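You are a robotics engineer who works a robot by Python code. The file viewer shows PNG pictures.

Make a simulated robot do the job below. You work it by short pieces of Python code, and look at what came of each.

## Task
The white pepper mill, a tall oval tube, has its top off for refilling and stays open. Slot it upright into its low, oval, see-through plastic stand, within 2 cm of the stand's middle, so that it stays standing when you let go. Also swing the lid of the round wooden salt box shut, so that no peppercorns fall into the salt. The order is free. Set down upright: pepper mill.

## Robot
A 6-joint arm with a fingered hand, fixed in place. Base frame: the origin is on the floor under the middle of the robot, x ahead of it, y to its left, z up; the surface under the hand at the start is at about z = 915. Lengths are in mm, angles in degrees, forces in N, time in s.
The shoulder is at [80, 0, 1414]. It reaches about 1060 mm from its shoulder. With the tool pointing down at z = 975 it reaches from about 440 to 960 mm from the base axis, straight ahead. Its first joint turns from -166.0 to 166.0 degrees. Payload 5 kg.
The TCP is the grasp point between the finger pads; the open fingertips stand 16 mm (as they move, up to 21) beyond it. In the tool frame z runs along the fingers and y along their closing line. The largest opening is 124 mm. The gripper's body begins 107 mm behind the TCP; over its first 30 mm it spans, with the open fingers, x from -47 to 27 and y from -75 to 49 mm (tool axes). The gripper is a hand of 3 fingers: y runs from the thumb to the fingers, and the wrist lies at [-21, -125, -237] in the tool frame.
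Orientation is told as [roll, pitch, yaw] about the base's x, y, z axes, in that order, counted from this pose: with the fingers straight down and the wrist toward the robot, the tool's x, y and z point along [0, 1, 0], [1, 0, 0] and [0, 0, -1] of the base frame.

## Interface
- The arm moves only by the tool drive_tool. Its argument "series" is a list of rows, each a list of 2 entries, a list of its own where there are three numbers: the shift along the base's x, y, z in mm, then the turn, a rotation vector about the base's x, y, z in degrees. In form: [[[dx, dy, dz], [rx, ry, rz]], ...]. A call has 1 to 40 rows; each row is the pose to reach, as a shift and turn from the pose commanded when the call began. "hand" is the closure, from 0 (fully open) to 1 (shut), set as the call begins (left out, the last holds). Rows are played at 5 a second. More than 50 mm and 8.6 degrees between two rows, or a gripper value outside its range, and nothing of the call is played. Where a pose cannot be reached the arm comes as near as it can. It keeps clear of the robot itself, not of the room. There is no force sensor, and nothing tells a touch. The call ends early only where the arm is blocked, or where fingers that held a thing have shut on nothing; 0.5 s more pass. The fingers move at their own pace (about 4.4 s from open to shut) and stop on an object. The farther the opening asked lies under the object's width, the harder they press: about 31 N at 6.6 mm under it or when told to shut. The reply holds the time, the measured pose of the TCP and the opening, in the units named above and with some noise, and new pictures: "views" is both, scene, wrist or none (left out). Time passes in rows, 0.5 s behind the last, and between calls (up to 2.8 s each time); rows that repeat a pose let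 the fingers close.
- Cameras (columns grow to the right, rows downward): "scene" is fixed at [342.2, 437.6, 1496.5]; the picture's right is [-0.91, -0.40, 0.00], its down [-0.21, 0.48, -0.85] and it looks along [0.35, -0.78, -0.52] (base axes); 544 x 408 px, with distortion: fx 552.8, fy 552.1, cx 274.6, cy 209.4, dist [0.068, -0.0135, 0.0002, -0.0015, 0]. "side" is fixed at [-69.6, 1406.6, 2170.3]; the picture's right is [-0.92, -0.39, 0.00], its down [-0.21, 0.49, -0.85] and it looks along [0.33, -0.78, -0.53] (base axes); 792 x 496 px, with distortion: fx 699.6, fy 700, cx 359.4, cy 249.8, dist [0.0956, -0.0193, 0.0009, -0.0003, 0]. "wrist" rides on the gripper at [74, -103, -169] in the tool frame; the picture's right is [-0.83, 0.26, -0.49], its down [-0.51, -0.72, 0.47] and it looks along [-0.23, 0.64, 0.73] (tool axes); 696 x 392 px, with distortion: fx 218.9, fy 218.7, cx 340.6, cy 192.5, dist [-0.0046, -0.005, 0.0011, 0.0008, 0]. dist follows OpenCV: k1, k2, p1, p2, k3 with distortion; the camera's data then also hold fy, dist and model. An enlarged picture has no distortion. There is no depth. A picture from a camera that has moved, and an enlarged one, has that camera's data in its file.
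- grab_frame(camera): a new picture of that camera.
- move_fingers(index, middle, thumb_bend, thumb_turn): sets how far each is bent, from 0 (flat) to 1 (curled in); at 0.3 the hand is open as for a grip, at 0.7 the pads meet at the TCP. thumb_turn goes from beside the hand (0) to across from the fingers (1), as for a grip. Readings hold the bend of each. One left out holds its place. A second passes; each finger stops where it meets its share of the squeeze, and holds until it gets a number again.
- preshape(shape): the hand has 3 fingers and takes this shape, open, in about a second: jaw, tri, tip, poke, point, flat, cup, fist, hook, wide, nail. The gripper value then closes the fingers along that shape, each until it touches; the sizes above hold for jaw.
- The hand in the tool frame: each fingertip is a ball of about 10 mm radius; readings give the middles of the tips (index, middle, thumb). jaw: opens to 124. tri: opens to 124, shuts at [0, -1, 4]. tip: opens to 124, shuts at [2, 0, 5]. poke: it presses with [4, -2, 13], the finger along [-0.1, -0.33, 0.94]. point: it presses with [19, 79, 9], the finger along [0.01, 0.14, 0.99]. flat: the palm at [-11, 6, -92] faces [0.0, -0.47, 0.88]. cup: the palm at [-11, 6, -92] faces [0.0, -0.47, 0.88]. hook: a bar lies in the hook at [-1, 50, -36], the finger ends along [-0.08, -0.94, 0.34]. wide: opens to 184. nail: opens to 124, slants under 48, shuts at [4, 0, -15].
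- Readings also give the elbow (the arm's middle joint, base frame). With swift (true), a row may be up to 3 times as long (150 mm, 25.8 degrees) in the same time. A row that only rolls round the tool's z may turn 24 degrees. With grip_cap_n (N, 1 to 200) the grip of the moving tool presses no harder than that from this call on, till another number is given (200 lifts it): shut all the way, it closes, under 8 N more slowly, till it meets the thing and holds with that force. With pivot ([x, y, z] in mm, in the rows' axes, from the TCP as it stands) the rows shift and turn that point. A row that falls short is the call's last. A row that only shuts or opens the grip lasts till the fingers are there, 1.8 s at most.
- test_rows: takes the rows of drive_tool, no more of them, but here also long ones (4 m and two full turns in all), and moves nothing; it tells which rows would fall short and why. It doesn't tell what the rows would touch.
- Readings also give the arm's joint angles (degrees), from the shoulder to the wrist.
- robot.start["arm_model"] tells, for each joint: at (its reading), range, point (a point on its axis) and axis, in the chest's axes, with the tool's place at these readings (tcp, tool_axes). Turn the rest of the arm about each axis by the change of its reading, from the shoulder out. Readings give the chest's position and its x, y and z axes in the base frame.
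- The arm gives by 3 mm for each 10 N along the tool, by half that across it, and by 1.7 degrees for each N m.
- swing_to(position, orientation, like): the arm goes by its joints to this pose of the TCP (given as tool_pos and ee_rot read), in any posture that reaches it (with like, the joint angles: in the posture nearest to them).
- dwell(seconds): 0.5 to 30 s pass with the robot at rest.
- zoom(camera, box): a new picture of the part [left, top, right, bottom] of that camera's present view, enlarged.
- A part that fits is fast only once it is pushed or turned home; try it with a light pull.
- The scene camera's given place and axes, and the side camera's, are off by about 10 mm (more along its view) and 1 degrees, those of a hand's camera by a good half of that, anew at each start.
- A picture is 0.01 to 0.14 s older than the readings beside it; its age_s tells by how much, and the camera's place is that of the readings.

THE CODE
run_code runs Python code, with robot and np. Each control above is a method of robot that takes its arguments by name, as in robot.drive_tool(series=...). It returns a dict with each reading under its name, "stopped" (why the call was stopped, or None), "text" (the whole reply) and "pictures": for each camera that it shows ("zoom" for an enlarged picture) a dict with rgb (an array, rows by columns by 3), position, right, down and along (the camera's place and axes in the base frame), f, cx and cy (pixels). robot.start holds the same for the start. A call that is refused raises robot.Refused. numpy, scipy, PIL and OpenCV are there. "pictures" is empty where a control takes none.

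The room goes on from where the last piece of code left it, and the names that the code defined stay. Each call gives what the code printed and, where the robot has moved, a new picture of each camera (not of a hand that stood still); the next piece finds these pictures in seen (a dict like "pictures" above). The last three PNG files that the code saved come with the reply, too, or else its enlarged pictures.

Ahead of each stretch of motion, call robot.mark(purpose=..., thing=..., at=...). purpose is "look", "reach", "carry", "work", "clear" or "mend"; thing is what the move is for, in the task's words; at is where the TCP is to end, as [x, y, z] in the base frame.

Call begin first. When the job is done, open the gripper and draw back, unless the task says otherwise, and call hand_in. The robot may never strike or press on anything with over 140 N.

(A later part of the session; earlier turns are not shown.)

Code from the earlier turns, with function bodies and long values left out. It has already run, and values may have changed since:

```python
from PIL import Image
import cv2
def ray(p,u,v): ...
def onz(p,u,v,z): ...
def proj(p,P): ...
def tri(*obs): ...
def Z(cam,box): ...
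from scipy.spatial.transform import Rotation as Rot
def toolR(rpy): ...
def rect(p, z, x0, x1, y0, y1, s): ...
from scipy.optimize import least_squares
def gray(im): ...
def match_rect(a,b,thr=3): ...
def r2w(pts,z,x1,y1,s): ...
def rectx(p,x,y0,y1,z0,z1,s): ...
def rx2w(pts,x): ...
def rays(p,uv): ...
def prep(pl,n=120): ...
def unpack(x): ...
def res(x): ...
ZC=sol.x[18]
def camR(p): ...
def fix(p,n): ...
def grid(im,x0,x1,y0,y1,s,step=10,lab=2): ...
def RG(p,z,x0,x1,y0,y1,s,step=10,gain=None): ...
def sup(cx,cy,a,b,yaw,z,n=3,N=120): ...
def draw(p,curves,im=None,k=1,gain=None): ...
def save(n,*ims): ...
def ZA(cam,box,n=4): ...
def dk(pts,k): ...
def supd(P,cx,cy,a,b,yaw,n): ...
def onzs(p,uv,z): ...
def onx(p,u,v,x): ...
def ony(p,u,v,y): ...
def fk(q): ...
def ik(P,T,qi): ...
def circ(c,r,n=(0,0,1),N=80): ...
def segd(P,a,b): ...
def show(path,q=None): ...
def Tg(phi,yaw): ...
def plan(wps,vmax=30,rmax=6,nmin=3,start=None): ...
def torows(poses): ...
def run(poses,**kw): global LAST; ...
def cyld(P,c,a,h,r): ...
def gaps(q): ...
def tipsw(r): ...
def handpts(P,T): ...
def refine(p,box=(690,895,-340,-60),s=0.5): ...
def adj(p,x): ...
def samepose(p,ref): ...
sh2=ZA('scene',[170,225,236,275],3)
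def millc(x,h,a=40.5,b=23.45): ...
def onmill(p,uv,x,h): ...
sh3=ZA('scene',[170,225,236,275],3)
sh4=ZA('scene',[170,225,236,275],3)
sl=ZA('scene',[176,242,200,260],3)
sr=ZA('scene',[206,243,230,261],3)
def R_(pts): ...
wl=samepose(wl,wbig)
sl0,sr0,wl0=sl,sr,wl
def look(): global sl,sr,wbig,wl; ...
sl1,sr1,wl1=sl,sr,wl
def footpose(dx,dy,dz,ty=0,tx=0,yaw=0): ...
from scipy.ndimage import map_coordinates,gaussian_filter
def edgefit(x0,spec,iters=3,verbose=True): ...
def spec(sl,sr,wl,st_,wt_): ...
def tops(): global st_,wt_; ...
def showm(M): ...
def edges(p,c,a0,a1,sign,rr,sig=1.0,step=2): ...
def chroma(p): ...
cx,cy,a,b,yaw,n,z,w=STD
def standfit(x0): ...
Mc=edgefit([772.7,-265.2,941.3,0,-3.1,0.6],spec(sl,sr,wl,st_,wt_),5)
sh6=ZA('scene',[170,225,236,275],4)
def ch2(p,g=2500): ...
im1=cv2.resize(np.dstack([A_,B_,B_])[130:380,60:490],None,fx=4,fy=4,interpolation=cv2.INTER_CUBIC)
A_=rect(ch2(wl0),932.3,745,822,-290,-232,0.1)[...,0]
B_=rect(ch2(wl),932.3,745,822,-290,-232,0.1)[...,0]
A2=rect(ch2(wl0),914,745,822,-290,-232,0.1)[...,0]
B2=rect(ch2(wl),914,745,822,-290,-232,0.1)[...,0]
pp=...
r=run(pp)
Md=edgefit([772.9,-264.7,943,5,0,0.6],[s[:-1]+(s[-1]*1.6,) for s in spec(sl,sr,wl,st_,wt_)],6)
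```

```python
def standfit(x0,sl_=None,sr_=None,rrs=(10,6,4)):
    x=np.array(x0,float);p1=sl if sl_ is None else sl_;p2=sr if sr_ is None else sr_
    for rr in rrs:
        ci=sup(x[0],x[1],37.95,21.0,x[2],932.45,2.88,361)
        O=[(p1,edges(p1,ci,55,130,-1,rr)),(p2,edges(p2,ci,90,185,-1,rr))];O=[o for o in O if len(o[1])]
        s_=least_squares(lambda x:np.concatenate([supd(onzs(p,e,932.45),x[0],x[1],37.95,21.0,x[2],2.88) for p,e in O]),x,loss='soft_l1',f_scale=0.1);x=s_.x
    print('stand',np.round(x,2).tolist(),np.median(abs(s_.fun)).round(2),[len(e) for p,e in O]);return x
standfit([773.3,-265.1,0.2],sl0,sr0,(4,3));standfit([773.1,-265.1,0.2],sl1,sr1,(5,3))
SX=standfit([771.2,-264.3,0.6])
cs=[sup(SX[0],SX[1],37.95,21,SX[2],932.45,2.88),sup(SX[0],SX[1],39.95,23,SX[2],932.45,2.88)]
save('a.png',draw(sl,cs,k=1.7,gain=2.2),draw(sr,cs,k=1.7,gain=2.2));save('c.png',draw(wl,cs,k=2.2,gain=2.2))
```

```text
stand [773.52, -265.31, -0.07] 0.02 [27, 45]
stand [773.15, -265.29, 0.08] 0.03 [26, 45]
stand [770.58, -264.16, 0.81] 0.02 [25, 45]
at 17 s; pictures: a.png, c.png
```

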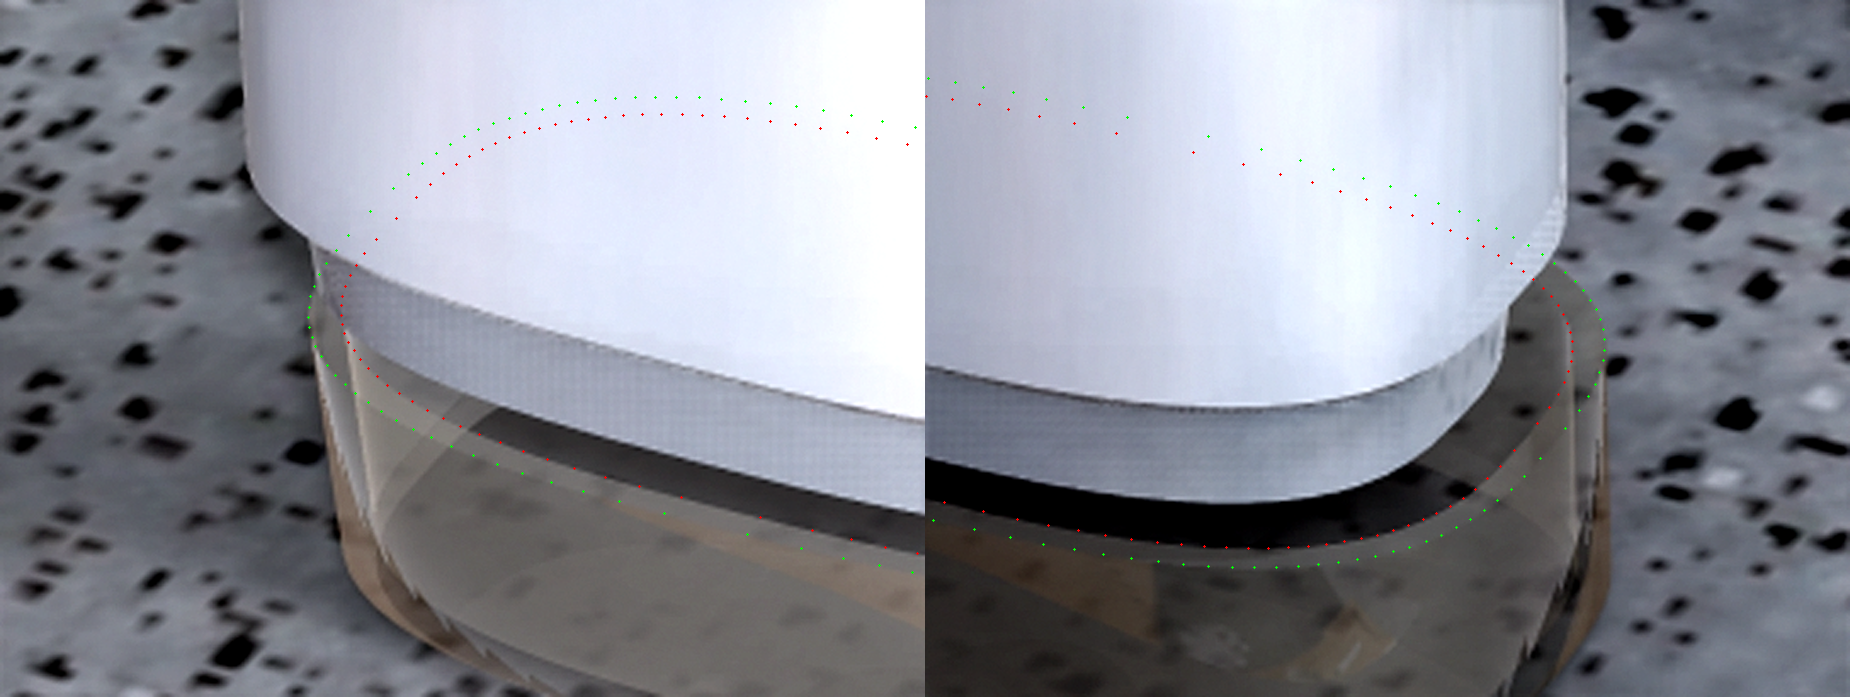

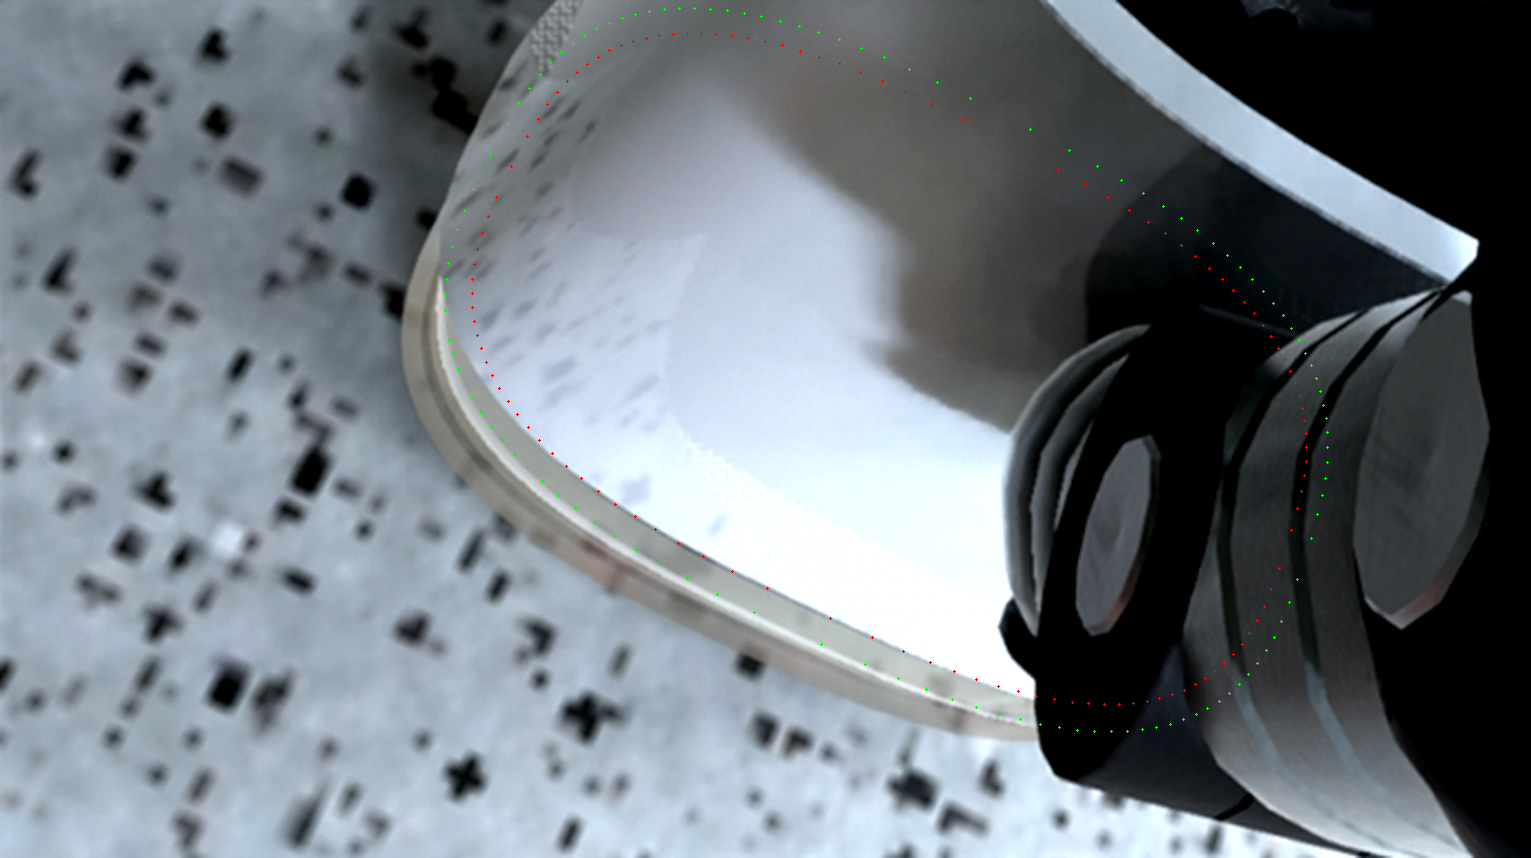

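```python
def meas(M0,S0):
    look();tops()
    M=edgefit(M0,[s[:-1]+(s[-1]*1.5,) for s in spec(sl,sr,wl,st_,wt_)],6);S=standfit(S0)
    cs=[sup(S[0],S[1],39.95,23,S[2],932.45,2.88),millc(M,0),millc(M,-9.9,36.5,19.45),millc(M,98.8)]
    save('a.png',draw(sl,cs,k=1.7,gain=2.2),draw(sr,cs,k=1.7,gain=2.2));save('c.png',draw(wl,cs,k=1.4,gain=2.2),draw(st_,cs,k=1.5))
    ft=millc(M,-9.9,36.5,19.45)[:-1];print('foot centre',np.round(ft.mean(0),2).tolist(),'z range',ft[:,2].min().round(2),ft[:,2].max().round(2),'offset',np.round(ft.mean(0)[:2]-S[:2],2).tolist(),round(M[5]-S[2],2))
    return M,S
r=run([footpose(-0.5,1.9,1.6,-0.1,5,0.8),footpose(-2.6,1.9,1.2,0,5,0.8),footpose(-2.6,1.6,0,0,5,0.8),footpose(-2.6,1.3,-0.6,0,5,0.8)])
Me,SX=meas([770.6,-264.5,942.4,4.85,0,0.66],SX)
```

```text
stopped None cmd [ 771.2 -271.9 1015.8]
clock: 18.5
tool_pos: [770.0, -273.4, 1015.3]
ee_rot: [0.0, 4.8, -89.5]
finger_gap: 39.5
shape: jaw
bend: [0.59, 0.58, 0.57, 1.0]
fingertips: [[7.8, 28.0, 5.3], [-14.7, 27.8, 5.1], [0.8, -33.6, 3.3]]
joint angles: [14.1, 47.6, 0.0, 64.2, -31.7, -101.0, 66.1]
elbow: [402.6, -81.2, 1163.2]
joints allow a turn about the tool's z of: [30.0, -140.0]
chest position: [1.0, -0.0, 1414.0]
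chest axes: [[1.0, 0.0, 0.0], [0.0, 1.0, 0.0], [0.0, 0.0, 1.0]]
n 1153 shift [ 0.9 -0.4  0. ] [0.81, -0.26, -0.46, -0.03, 0.01, 0.04] 0.12595960323032457
by hand [ 769.9 -265.4  942.8] [ 4.8 -0.3  1.3]
mill [769.04, -265.19, 942.81, 4.6, 0.57, 0.57] mad 0.08 [23, 38, 25, 39, 25, 62, 55]
stand [770.38, -264.57, 0.6] 0.02 [24, 46]
foot centre [768.93, -264.4, 932.94] z range 931.28 934.6 offset [-1.45, 0.18] -0.03
at 19 s; pictures: scene, wrist, side, a.png, c.png
```

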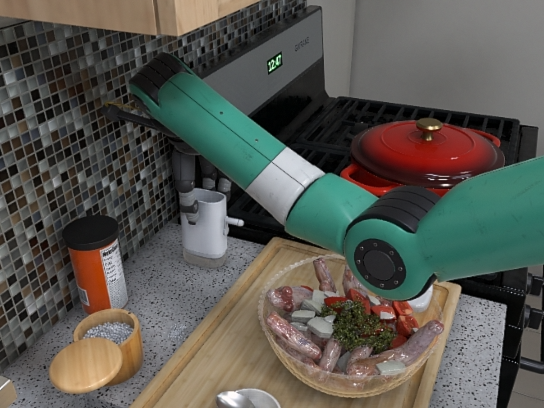

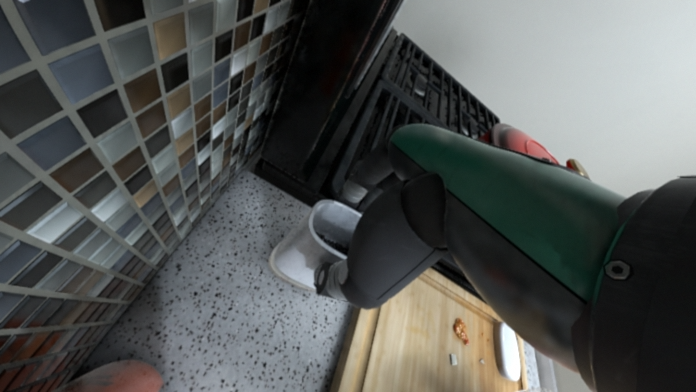

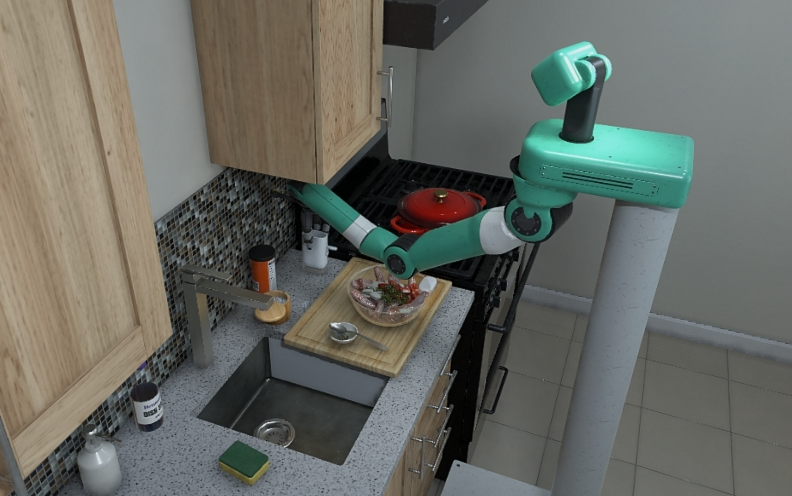

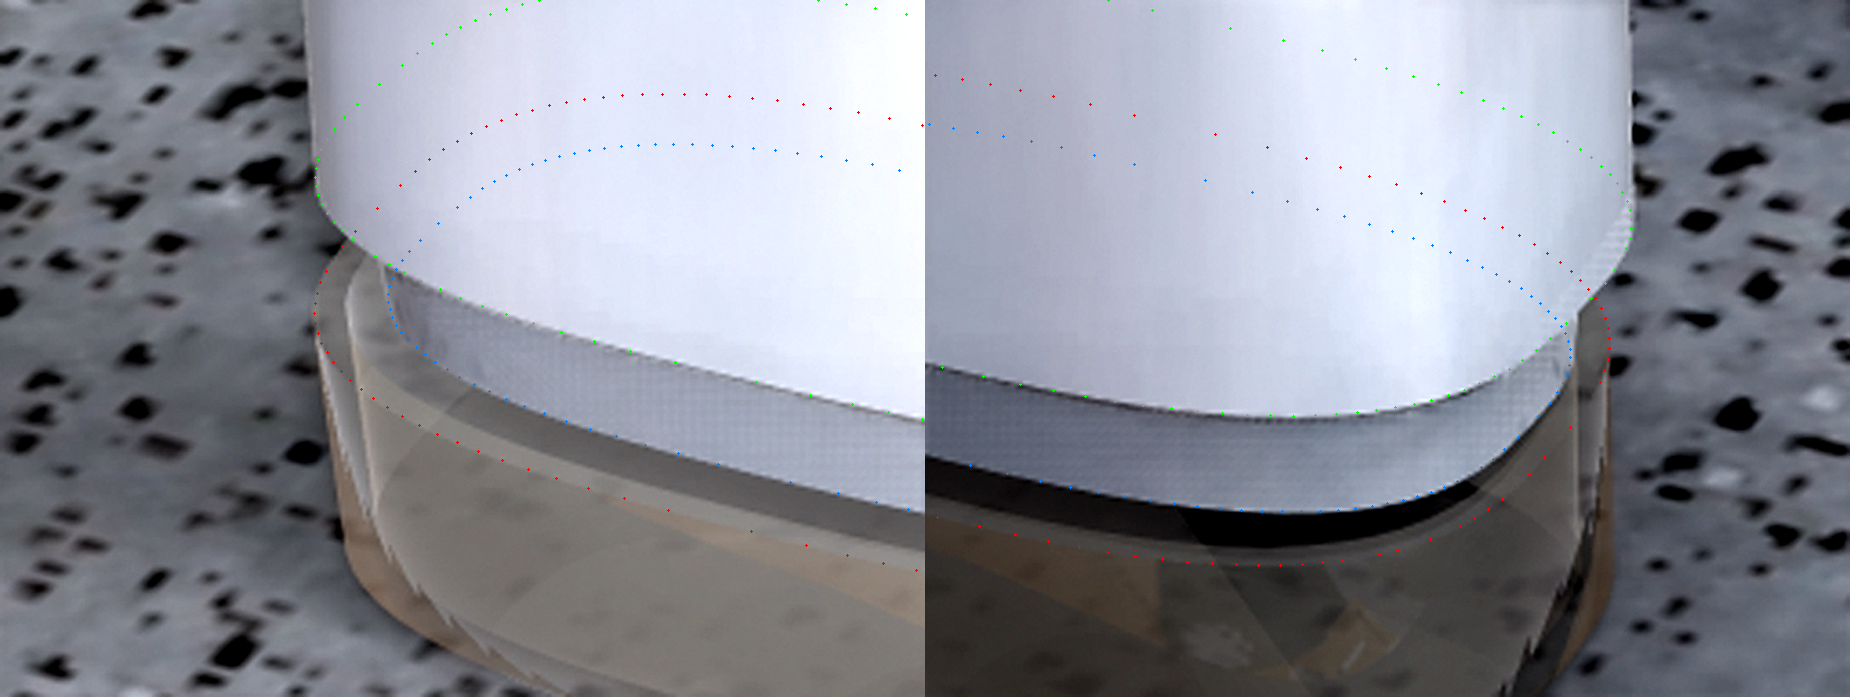

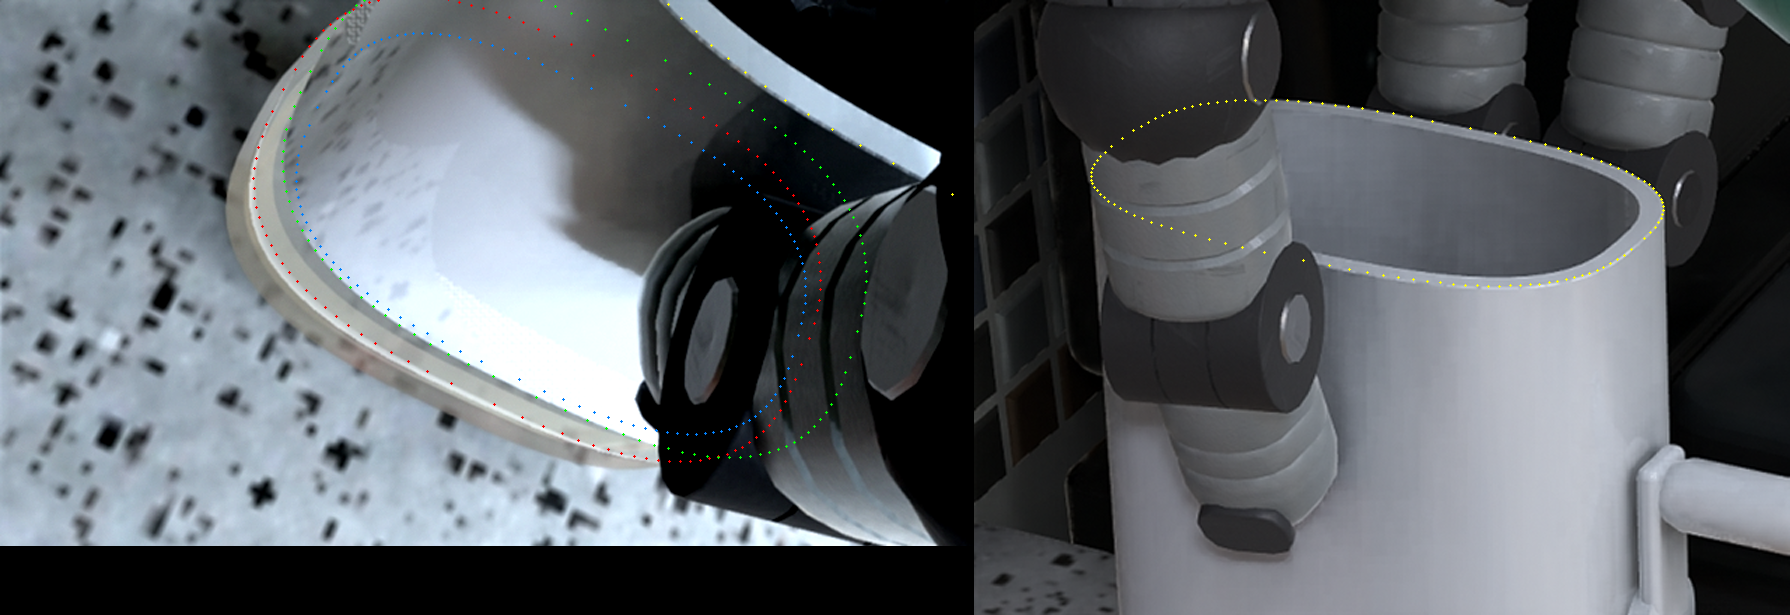

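```python
r=run([footpose(-2.2,1.5,0.7,0,6.3,0.8),footpose(-1.7,1.7,1.0,-0.2,7.5,0.8),footpose(-1.7,1.4,0.2,-0.2,7.5,0.8),footpose(-1.7,1.0,-0.6,-0.2,7.5,0.8)])
Mf,SX=meas([770.3,-265.7,942.3,7.2,0.1,0.6],SX)
```

```text
stopped None cmd [ 771.8 -275.9 1015.4]
clock: 19.7
tool_pos: [772.0, -276.9, 1016.6]
ee_rot: [0.3, 7.4, -89.6]
finger_gap: 39.5
shape: jaw
bend: [0.59, 0.58, 0.57, 1.0]
fingertips: [[7.8, 28.0, 5.3], [-14.7, 27.8, 5.1], [0.8, -33.6, 3.3]]
joint angles: [15.4, 48.5, 0.0, 63.3, -28.8, -101.1, 65.9]
elbow: [405.3, -89.0, 1166.8]
joints allow a turn about the tool's z of: [30.0, -140.0]
chest position: [0.9, -0.0, 1414.0]
chest axes: [[1.0, 0.0, 0.0], [0.0, 1.0, 0.0001], [0.0, -0.0001, 1.0]]
n 1146 shift [1.5 1.1 0. ] [1.6, 0.77, -0.07, 0.06, 0.02, 0.03] 0.12881396005916798
by hand [ 771.7 -265.5  943.3] [ 7.5 -0.7  1.3]
mill [770.61, -265.51, 943.41, 7.17, 0.17, 0.59] mad 0.09 [20, 37, 25, 38, 29, 59, 55]
stand [770.41, -264.27, 0.81] 0.02 [23, 46]
foot centre [770.57, -264.28, 933.59] z range 931.15 936.03 offset [0.17, -0.01] -0.22
at 20 s; pictures: scene, wrist, side, a.png, c.png
```

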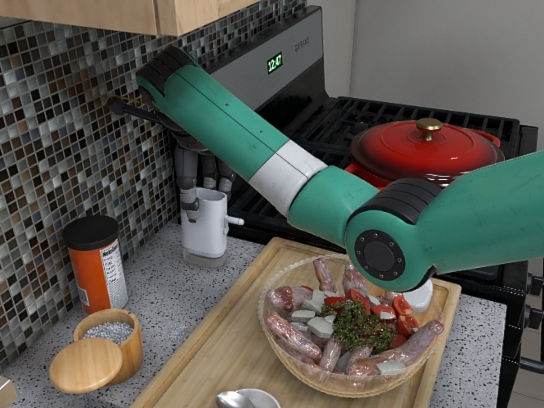

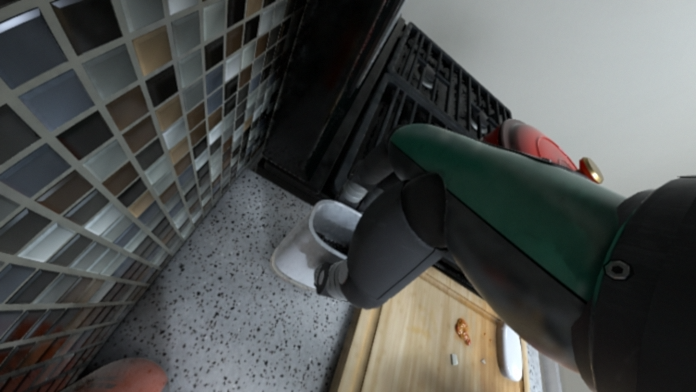

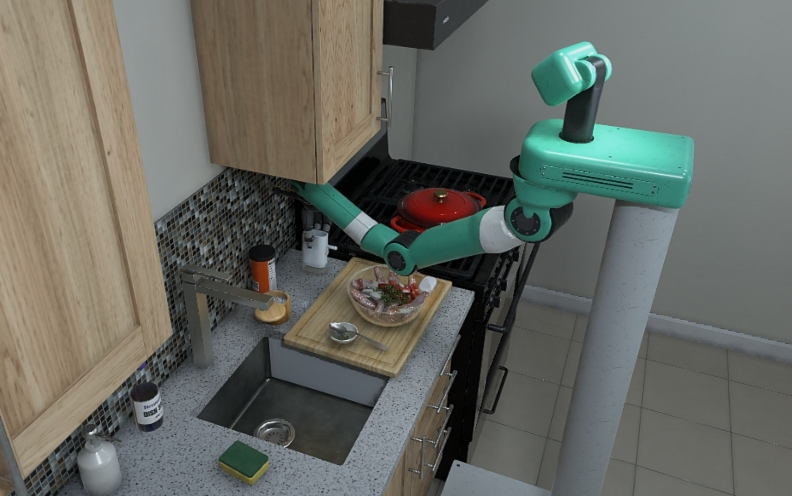

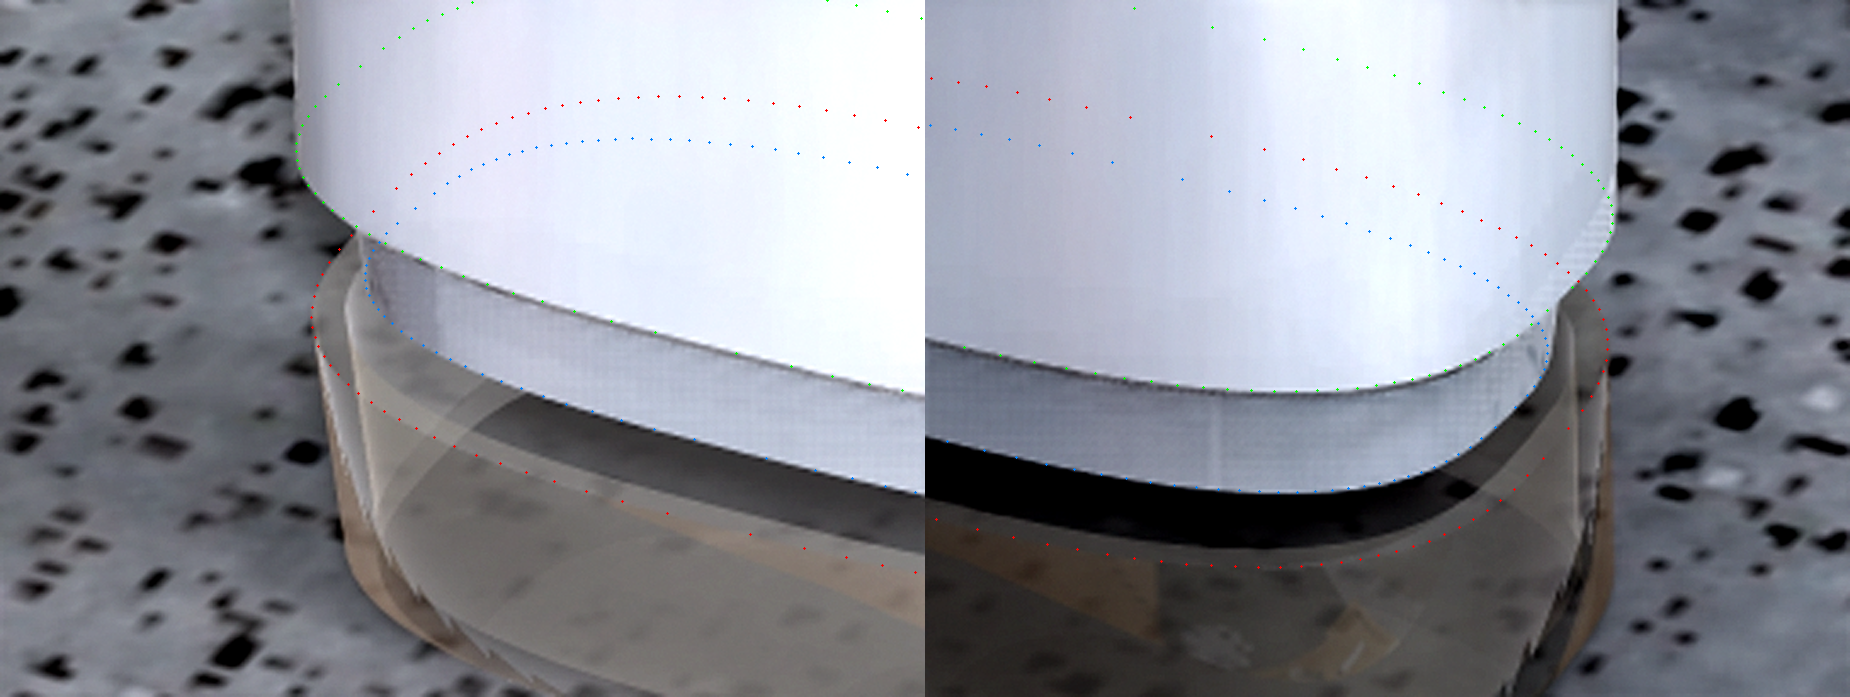

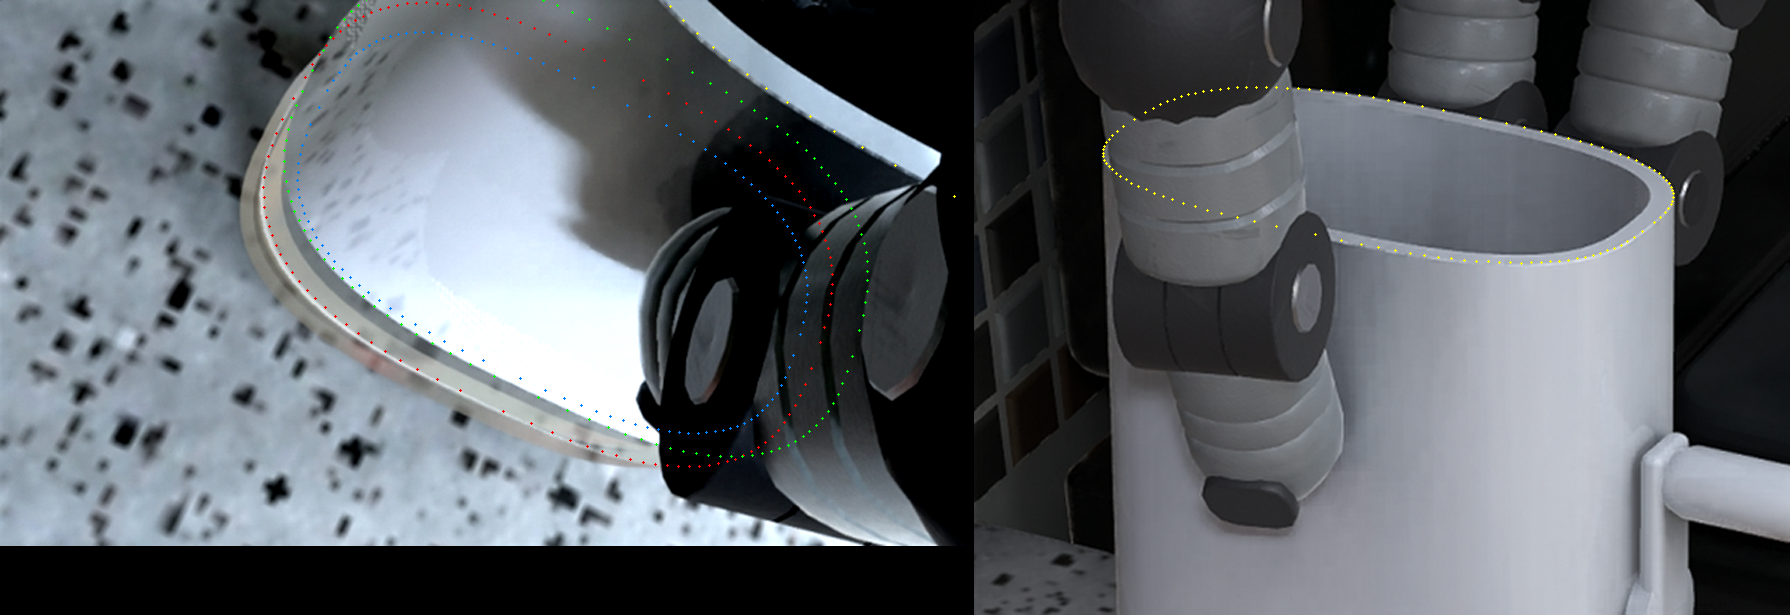

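```python
for p in (sh2,sh3,sh4): standfit([773.4,-265.2,0.1],p,p,(3,2,2))
# rim height from the wrist and scene views together, present state
def standfit4(x0):
    x=np.array(x0,float)
    for rr in (6,4):
        ci=sup(x[0],x[1],37.95,21.0,x[2],x[3],2.88,361)
        O=[(sl,edges(sl,ci,55,130,-1,rr)),(sr,edges(sr,ci,90,185,-1,rr)),(wl,edges(ch2(wl,1200),ci,15,100,-1,rr))]
        s_=least_squares(lambda x:np.concatenate([supd(onzs(p,e,x[3]),x[0],x[1],37.95,21.0,x[2],2.88) for p,e in O]),x,loss='soft_l1',f_scale=0.1);x=s_.x
    print('stand4',np.round(x,2).tolist(),np.median(abs(s_.fun)).round(2),[len(e) for p,e in O]);return x
standfit4(list(SX)+[932.4])
dl=ZA('side',[299,257,329,276],4);save('b.png',draw(dl,[],k=2,gain=2.2))
```

```text
stand [773.45, -265.2, 0.03] 0.03 [38, 48]
stand [773.44, -265.21, -0.02] 0.03 [38, 48]
stand [773.63, -265.12, -0.43] 0.03 [38, 48]
stand4 [770.33, -264.11, 0.85, 932.58] 0.04 [24, 46, 43]
at 20 s; pictures: b.png
```

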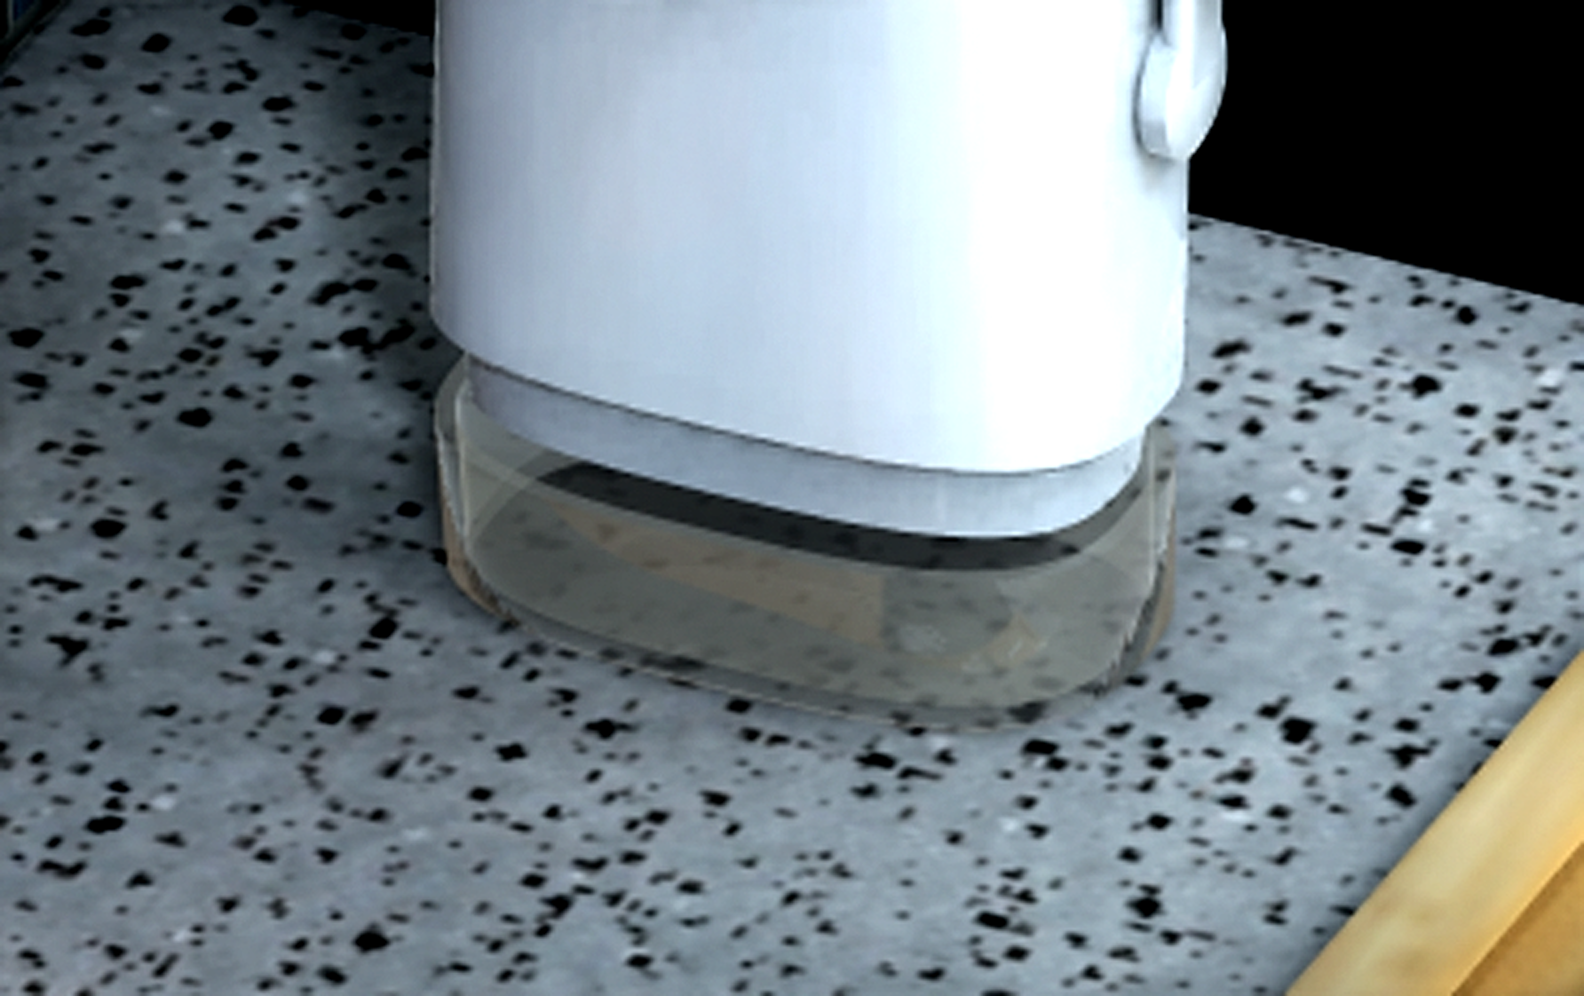

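```python
seq=[(-1.2,-0.5,0),(-2.0,-0.5,-0.3),(0,-0.6,0),(2.0,-0.7,0.5),(1.5,-0.8,0.5),(-1.0,-0.9,0),(-1.5,-1.0,0),(0,-1.2,0.2),(0,-1.4,0.2)]
r=run([footpose(-1.7+dx,1.0,dz,-0.2,7.5,0.8+dyaw) for dx,dz,dyaw in seq])
Mg,SX=meas(Mf+[0,0,-0.3,0,0,0],SX)
```

```text
stopped None cmd [ 771.8 -275.9 1014.6]
clock: 21.8
tool_pos: [770.8, -276.3, 1015.0]
ee_rot: [0.1, 7.4, -89.5]
finger_gap: 39.4
shape: jaw
bend: [0.59, 0.58, 0.57, 1.0]
fingertips: [[7.8, 28.0, 5.3], [-14.7, 27.8, 5.1], [0.8, -33.6, 3.3]]
joint angles: [15.3, 48.4, 0.0, 63.4, -28.9, -101.3, 65.8]
elbow: [405.3, -89.0, 1166.8]
joints allow a turn about the tool's z of: [30.0, -140.0]
chest position: [0.9, 0.1, 1414.0]
chest axes: [[1.0, 0.0, 0.0], [0.0, 1.0, 0.0], [0.0, 0.0, 1.0]]
n 1183 shift [0.4 1.2 0. ] [0.14, 0.9, -1.03, 0.05, -0.04, 0.05] 0.1285298320480756
by hand [ 770.  -265.2  942.5] [ 7.5 -0.4  1.3]
mill [765.74, -263.66, 943.82, 7.57, 3.11, -1.21] mad 0.17 [18, 39, 22, 40, 15, 49, 52]
stand [769.46, -265.62, 2.38] 0.26 [2, 21]
foot centre [765.22, -262.35, 934.02] z range 930.43 937.61 offset [-4.24, 3.27] -3.6
at 22 s; pictures: scene, wrist, side, a.png, c.png
```

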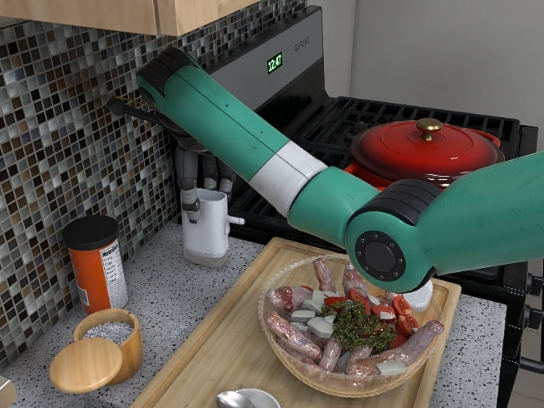

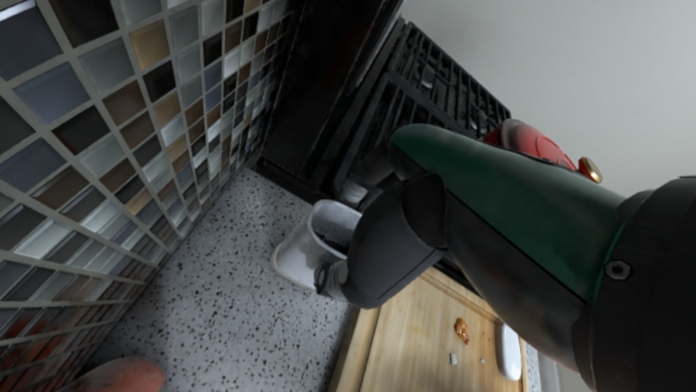

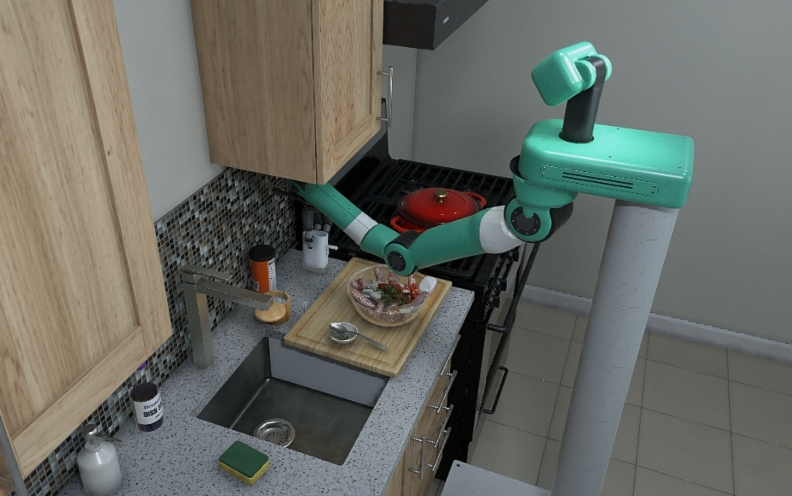

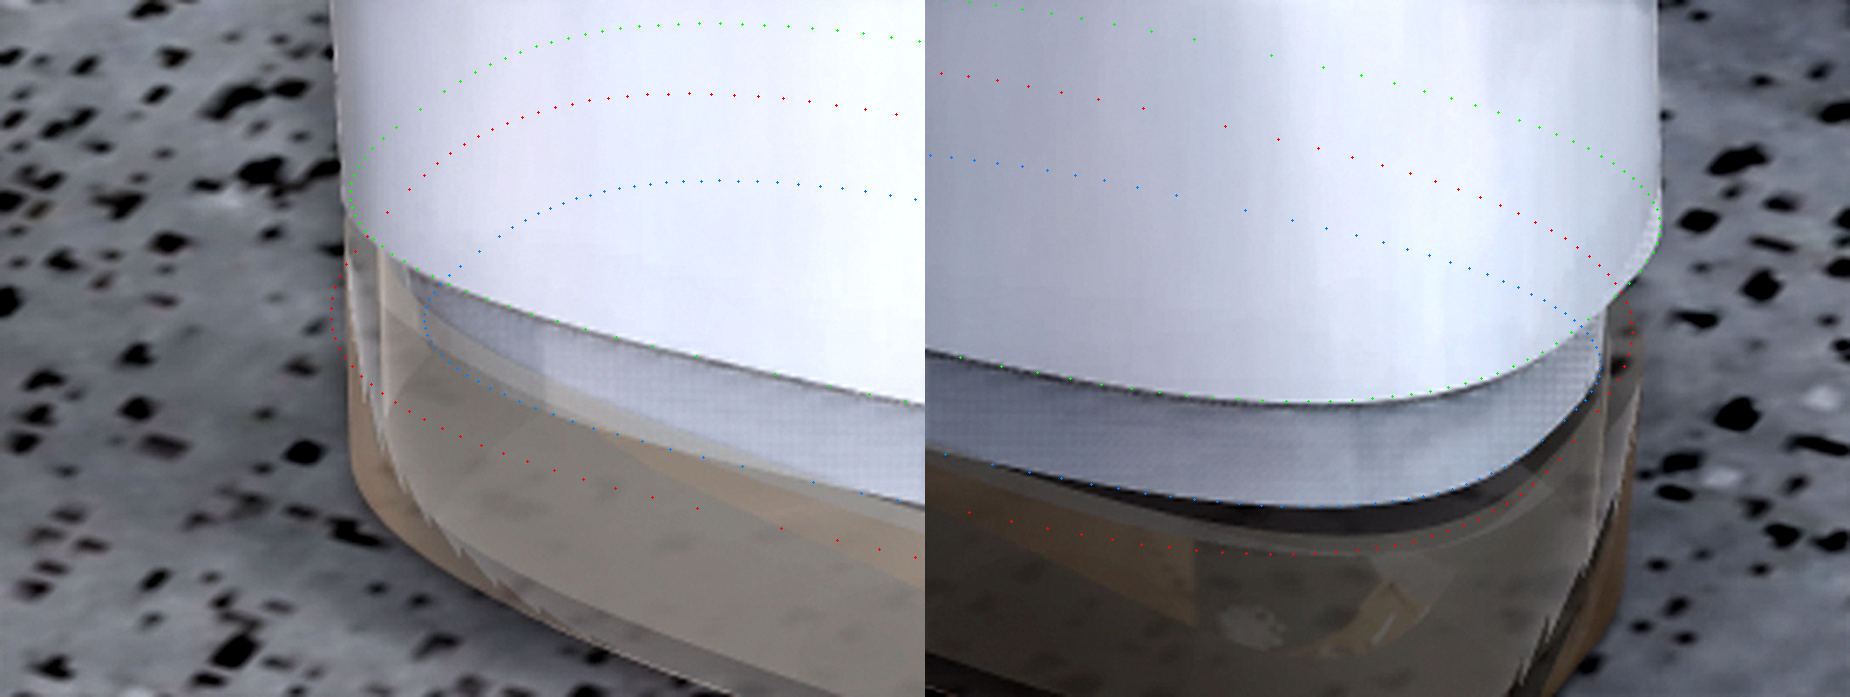

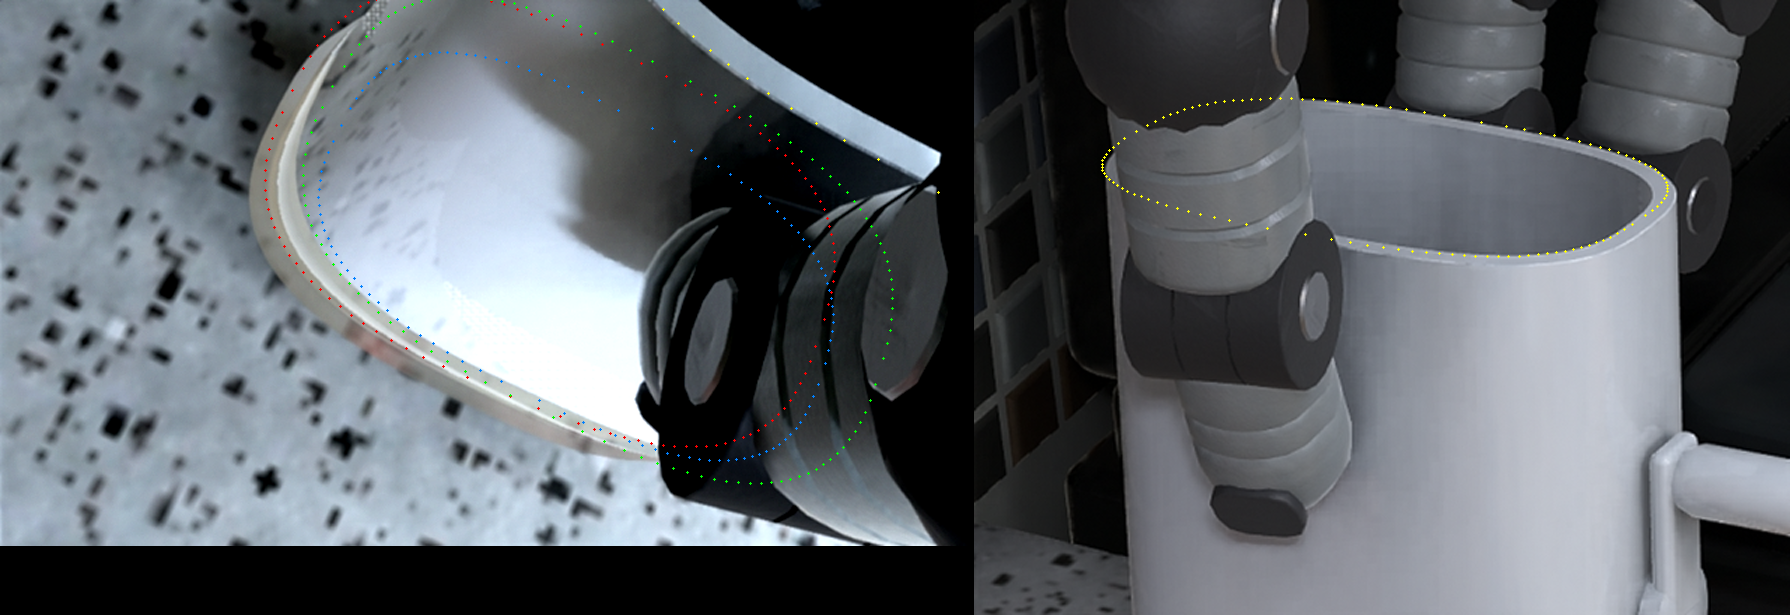

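```python
def ring(x,a_,b_,h=0,n_=2.88,N=361): return sup(0,0,a_,b_,0,h,n_,N)@Rot.from_rotvec(np.radians(x[3:])).as_matrix().T+x[:3]
Mg=edgefit([766.3,-264.2,943.2,7.0,2.4,-0.3],[s[:-1]+(s[-1]*1.2,) for s in spec(sl,sr,wl,st_,wt_)[1:]],6)
inn=[(sl,dk([(420,295),(480,338),(550,375),(650,412),(750,446),(850,478),(920,500)],1.7)),(sr,R_([(1000,474),(1100,504),(1200,524),(1300,535),(1400,531),(1480,508),(1540,468),(1585,415),(1606,355)]))]
out=[(sl,dk([(346,225),(385,312),(450,352),(550,402),(650,437),(750,473),(850,508),(920,530)],1.7)),(sr,R_([(1000,495),(1100,522),(1200,543),(1300,554),(1400,553),(1490,527),(1550,487),(1640,350)]))]
def f(x): return np.concatenate([supd(onmill(p,uv,x,0),0,0,37.95,21,0,2.88) for p,uv in inn]+[supd(onmill(p,uv,x,0),0,0,39.95,23,0,2.88) for p,uv in out]+[[ (ring(x,37,20,-20.2)[:,2].min()-ZC)*2]]+[(x[5:]-0.5)*0.3])
s_=least_squares(f,[767,-264,934,3,-2,0.5]);Sg=s_.x;print(np.round(Sg,2).tolist(),np.std(s_.fun))
cs=[ring(Sg,39.95,23,N=120),ring(Sg,37.95,21,N=120),ring(Sg,38.3,21.4,-19.5,N=120),millc(Mg,0),millc(Mg,-9.9,36.5,19.45),millc(Mg,98.8)]
save('a.png',draw(sl,cs,k=1.7,gain=2.2),draw(sr,cs,k=1.7,gain=2.2));save('c.png',draw(wl,cs,k=1.4,gain=2.2),draw(st_,cs,k=1.5))
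sh7=ZA('scene',[170,225,236,275],4);dl=ZA('side',[299,257,329,276],4);save('b.png',draw(sh7,[],k=1.7,gain=1.8),draw(dl,[],k=1.3,gain=1.8))
Rs=Rot.from_rotvec(np.radians(Sg[3:]));ft=Rs.inv().apply(millc(Mg,-9.9,36.5,19.45)[:-1]-Sg[:3])
print('foot in stand frame',ft.mean(0),ft[:,2].min(),ft[:,2].max(),np.degrees((Rs.inv()*Rot.from_rotvec(np.radians(Mg[3:]))).as_rotvec()))
```

```text
mill [765.8, -263.67, 943.79, 7.57, 3.13, -1.23] mad 0.15 [38, 20, 36, 11, 46, 45]
[768.34, -265.84, 936.7, -1.83, -6.73, 1.2] 0.407666163930926
foot in stand frame [-3.3  3.6 -2.2] -9.818050938021363 5.359614688883513 [ 9.3  9.8 -2.8]
at 22 s; pictures: a.png, c.png, b.png
```

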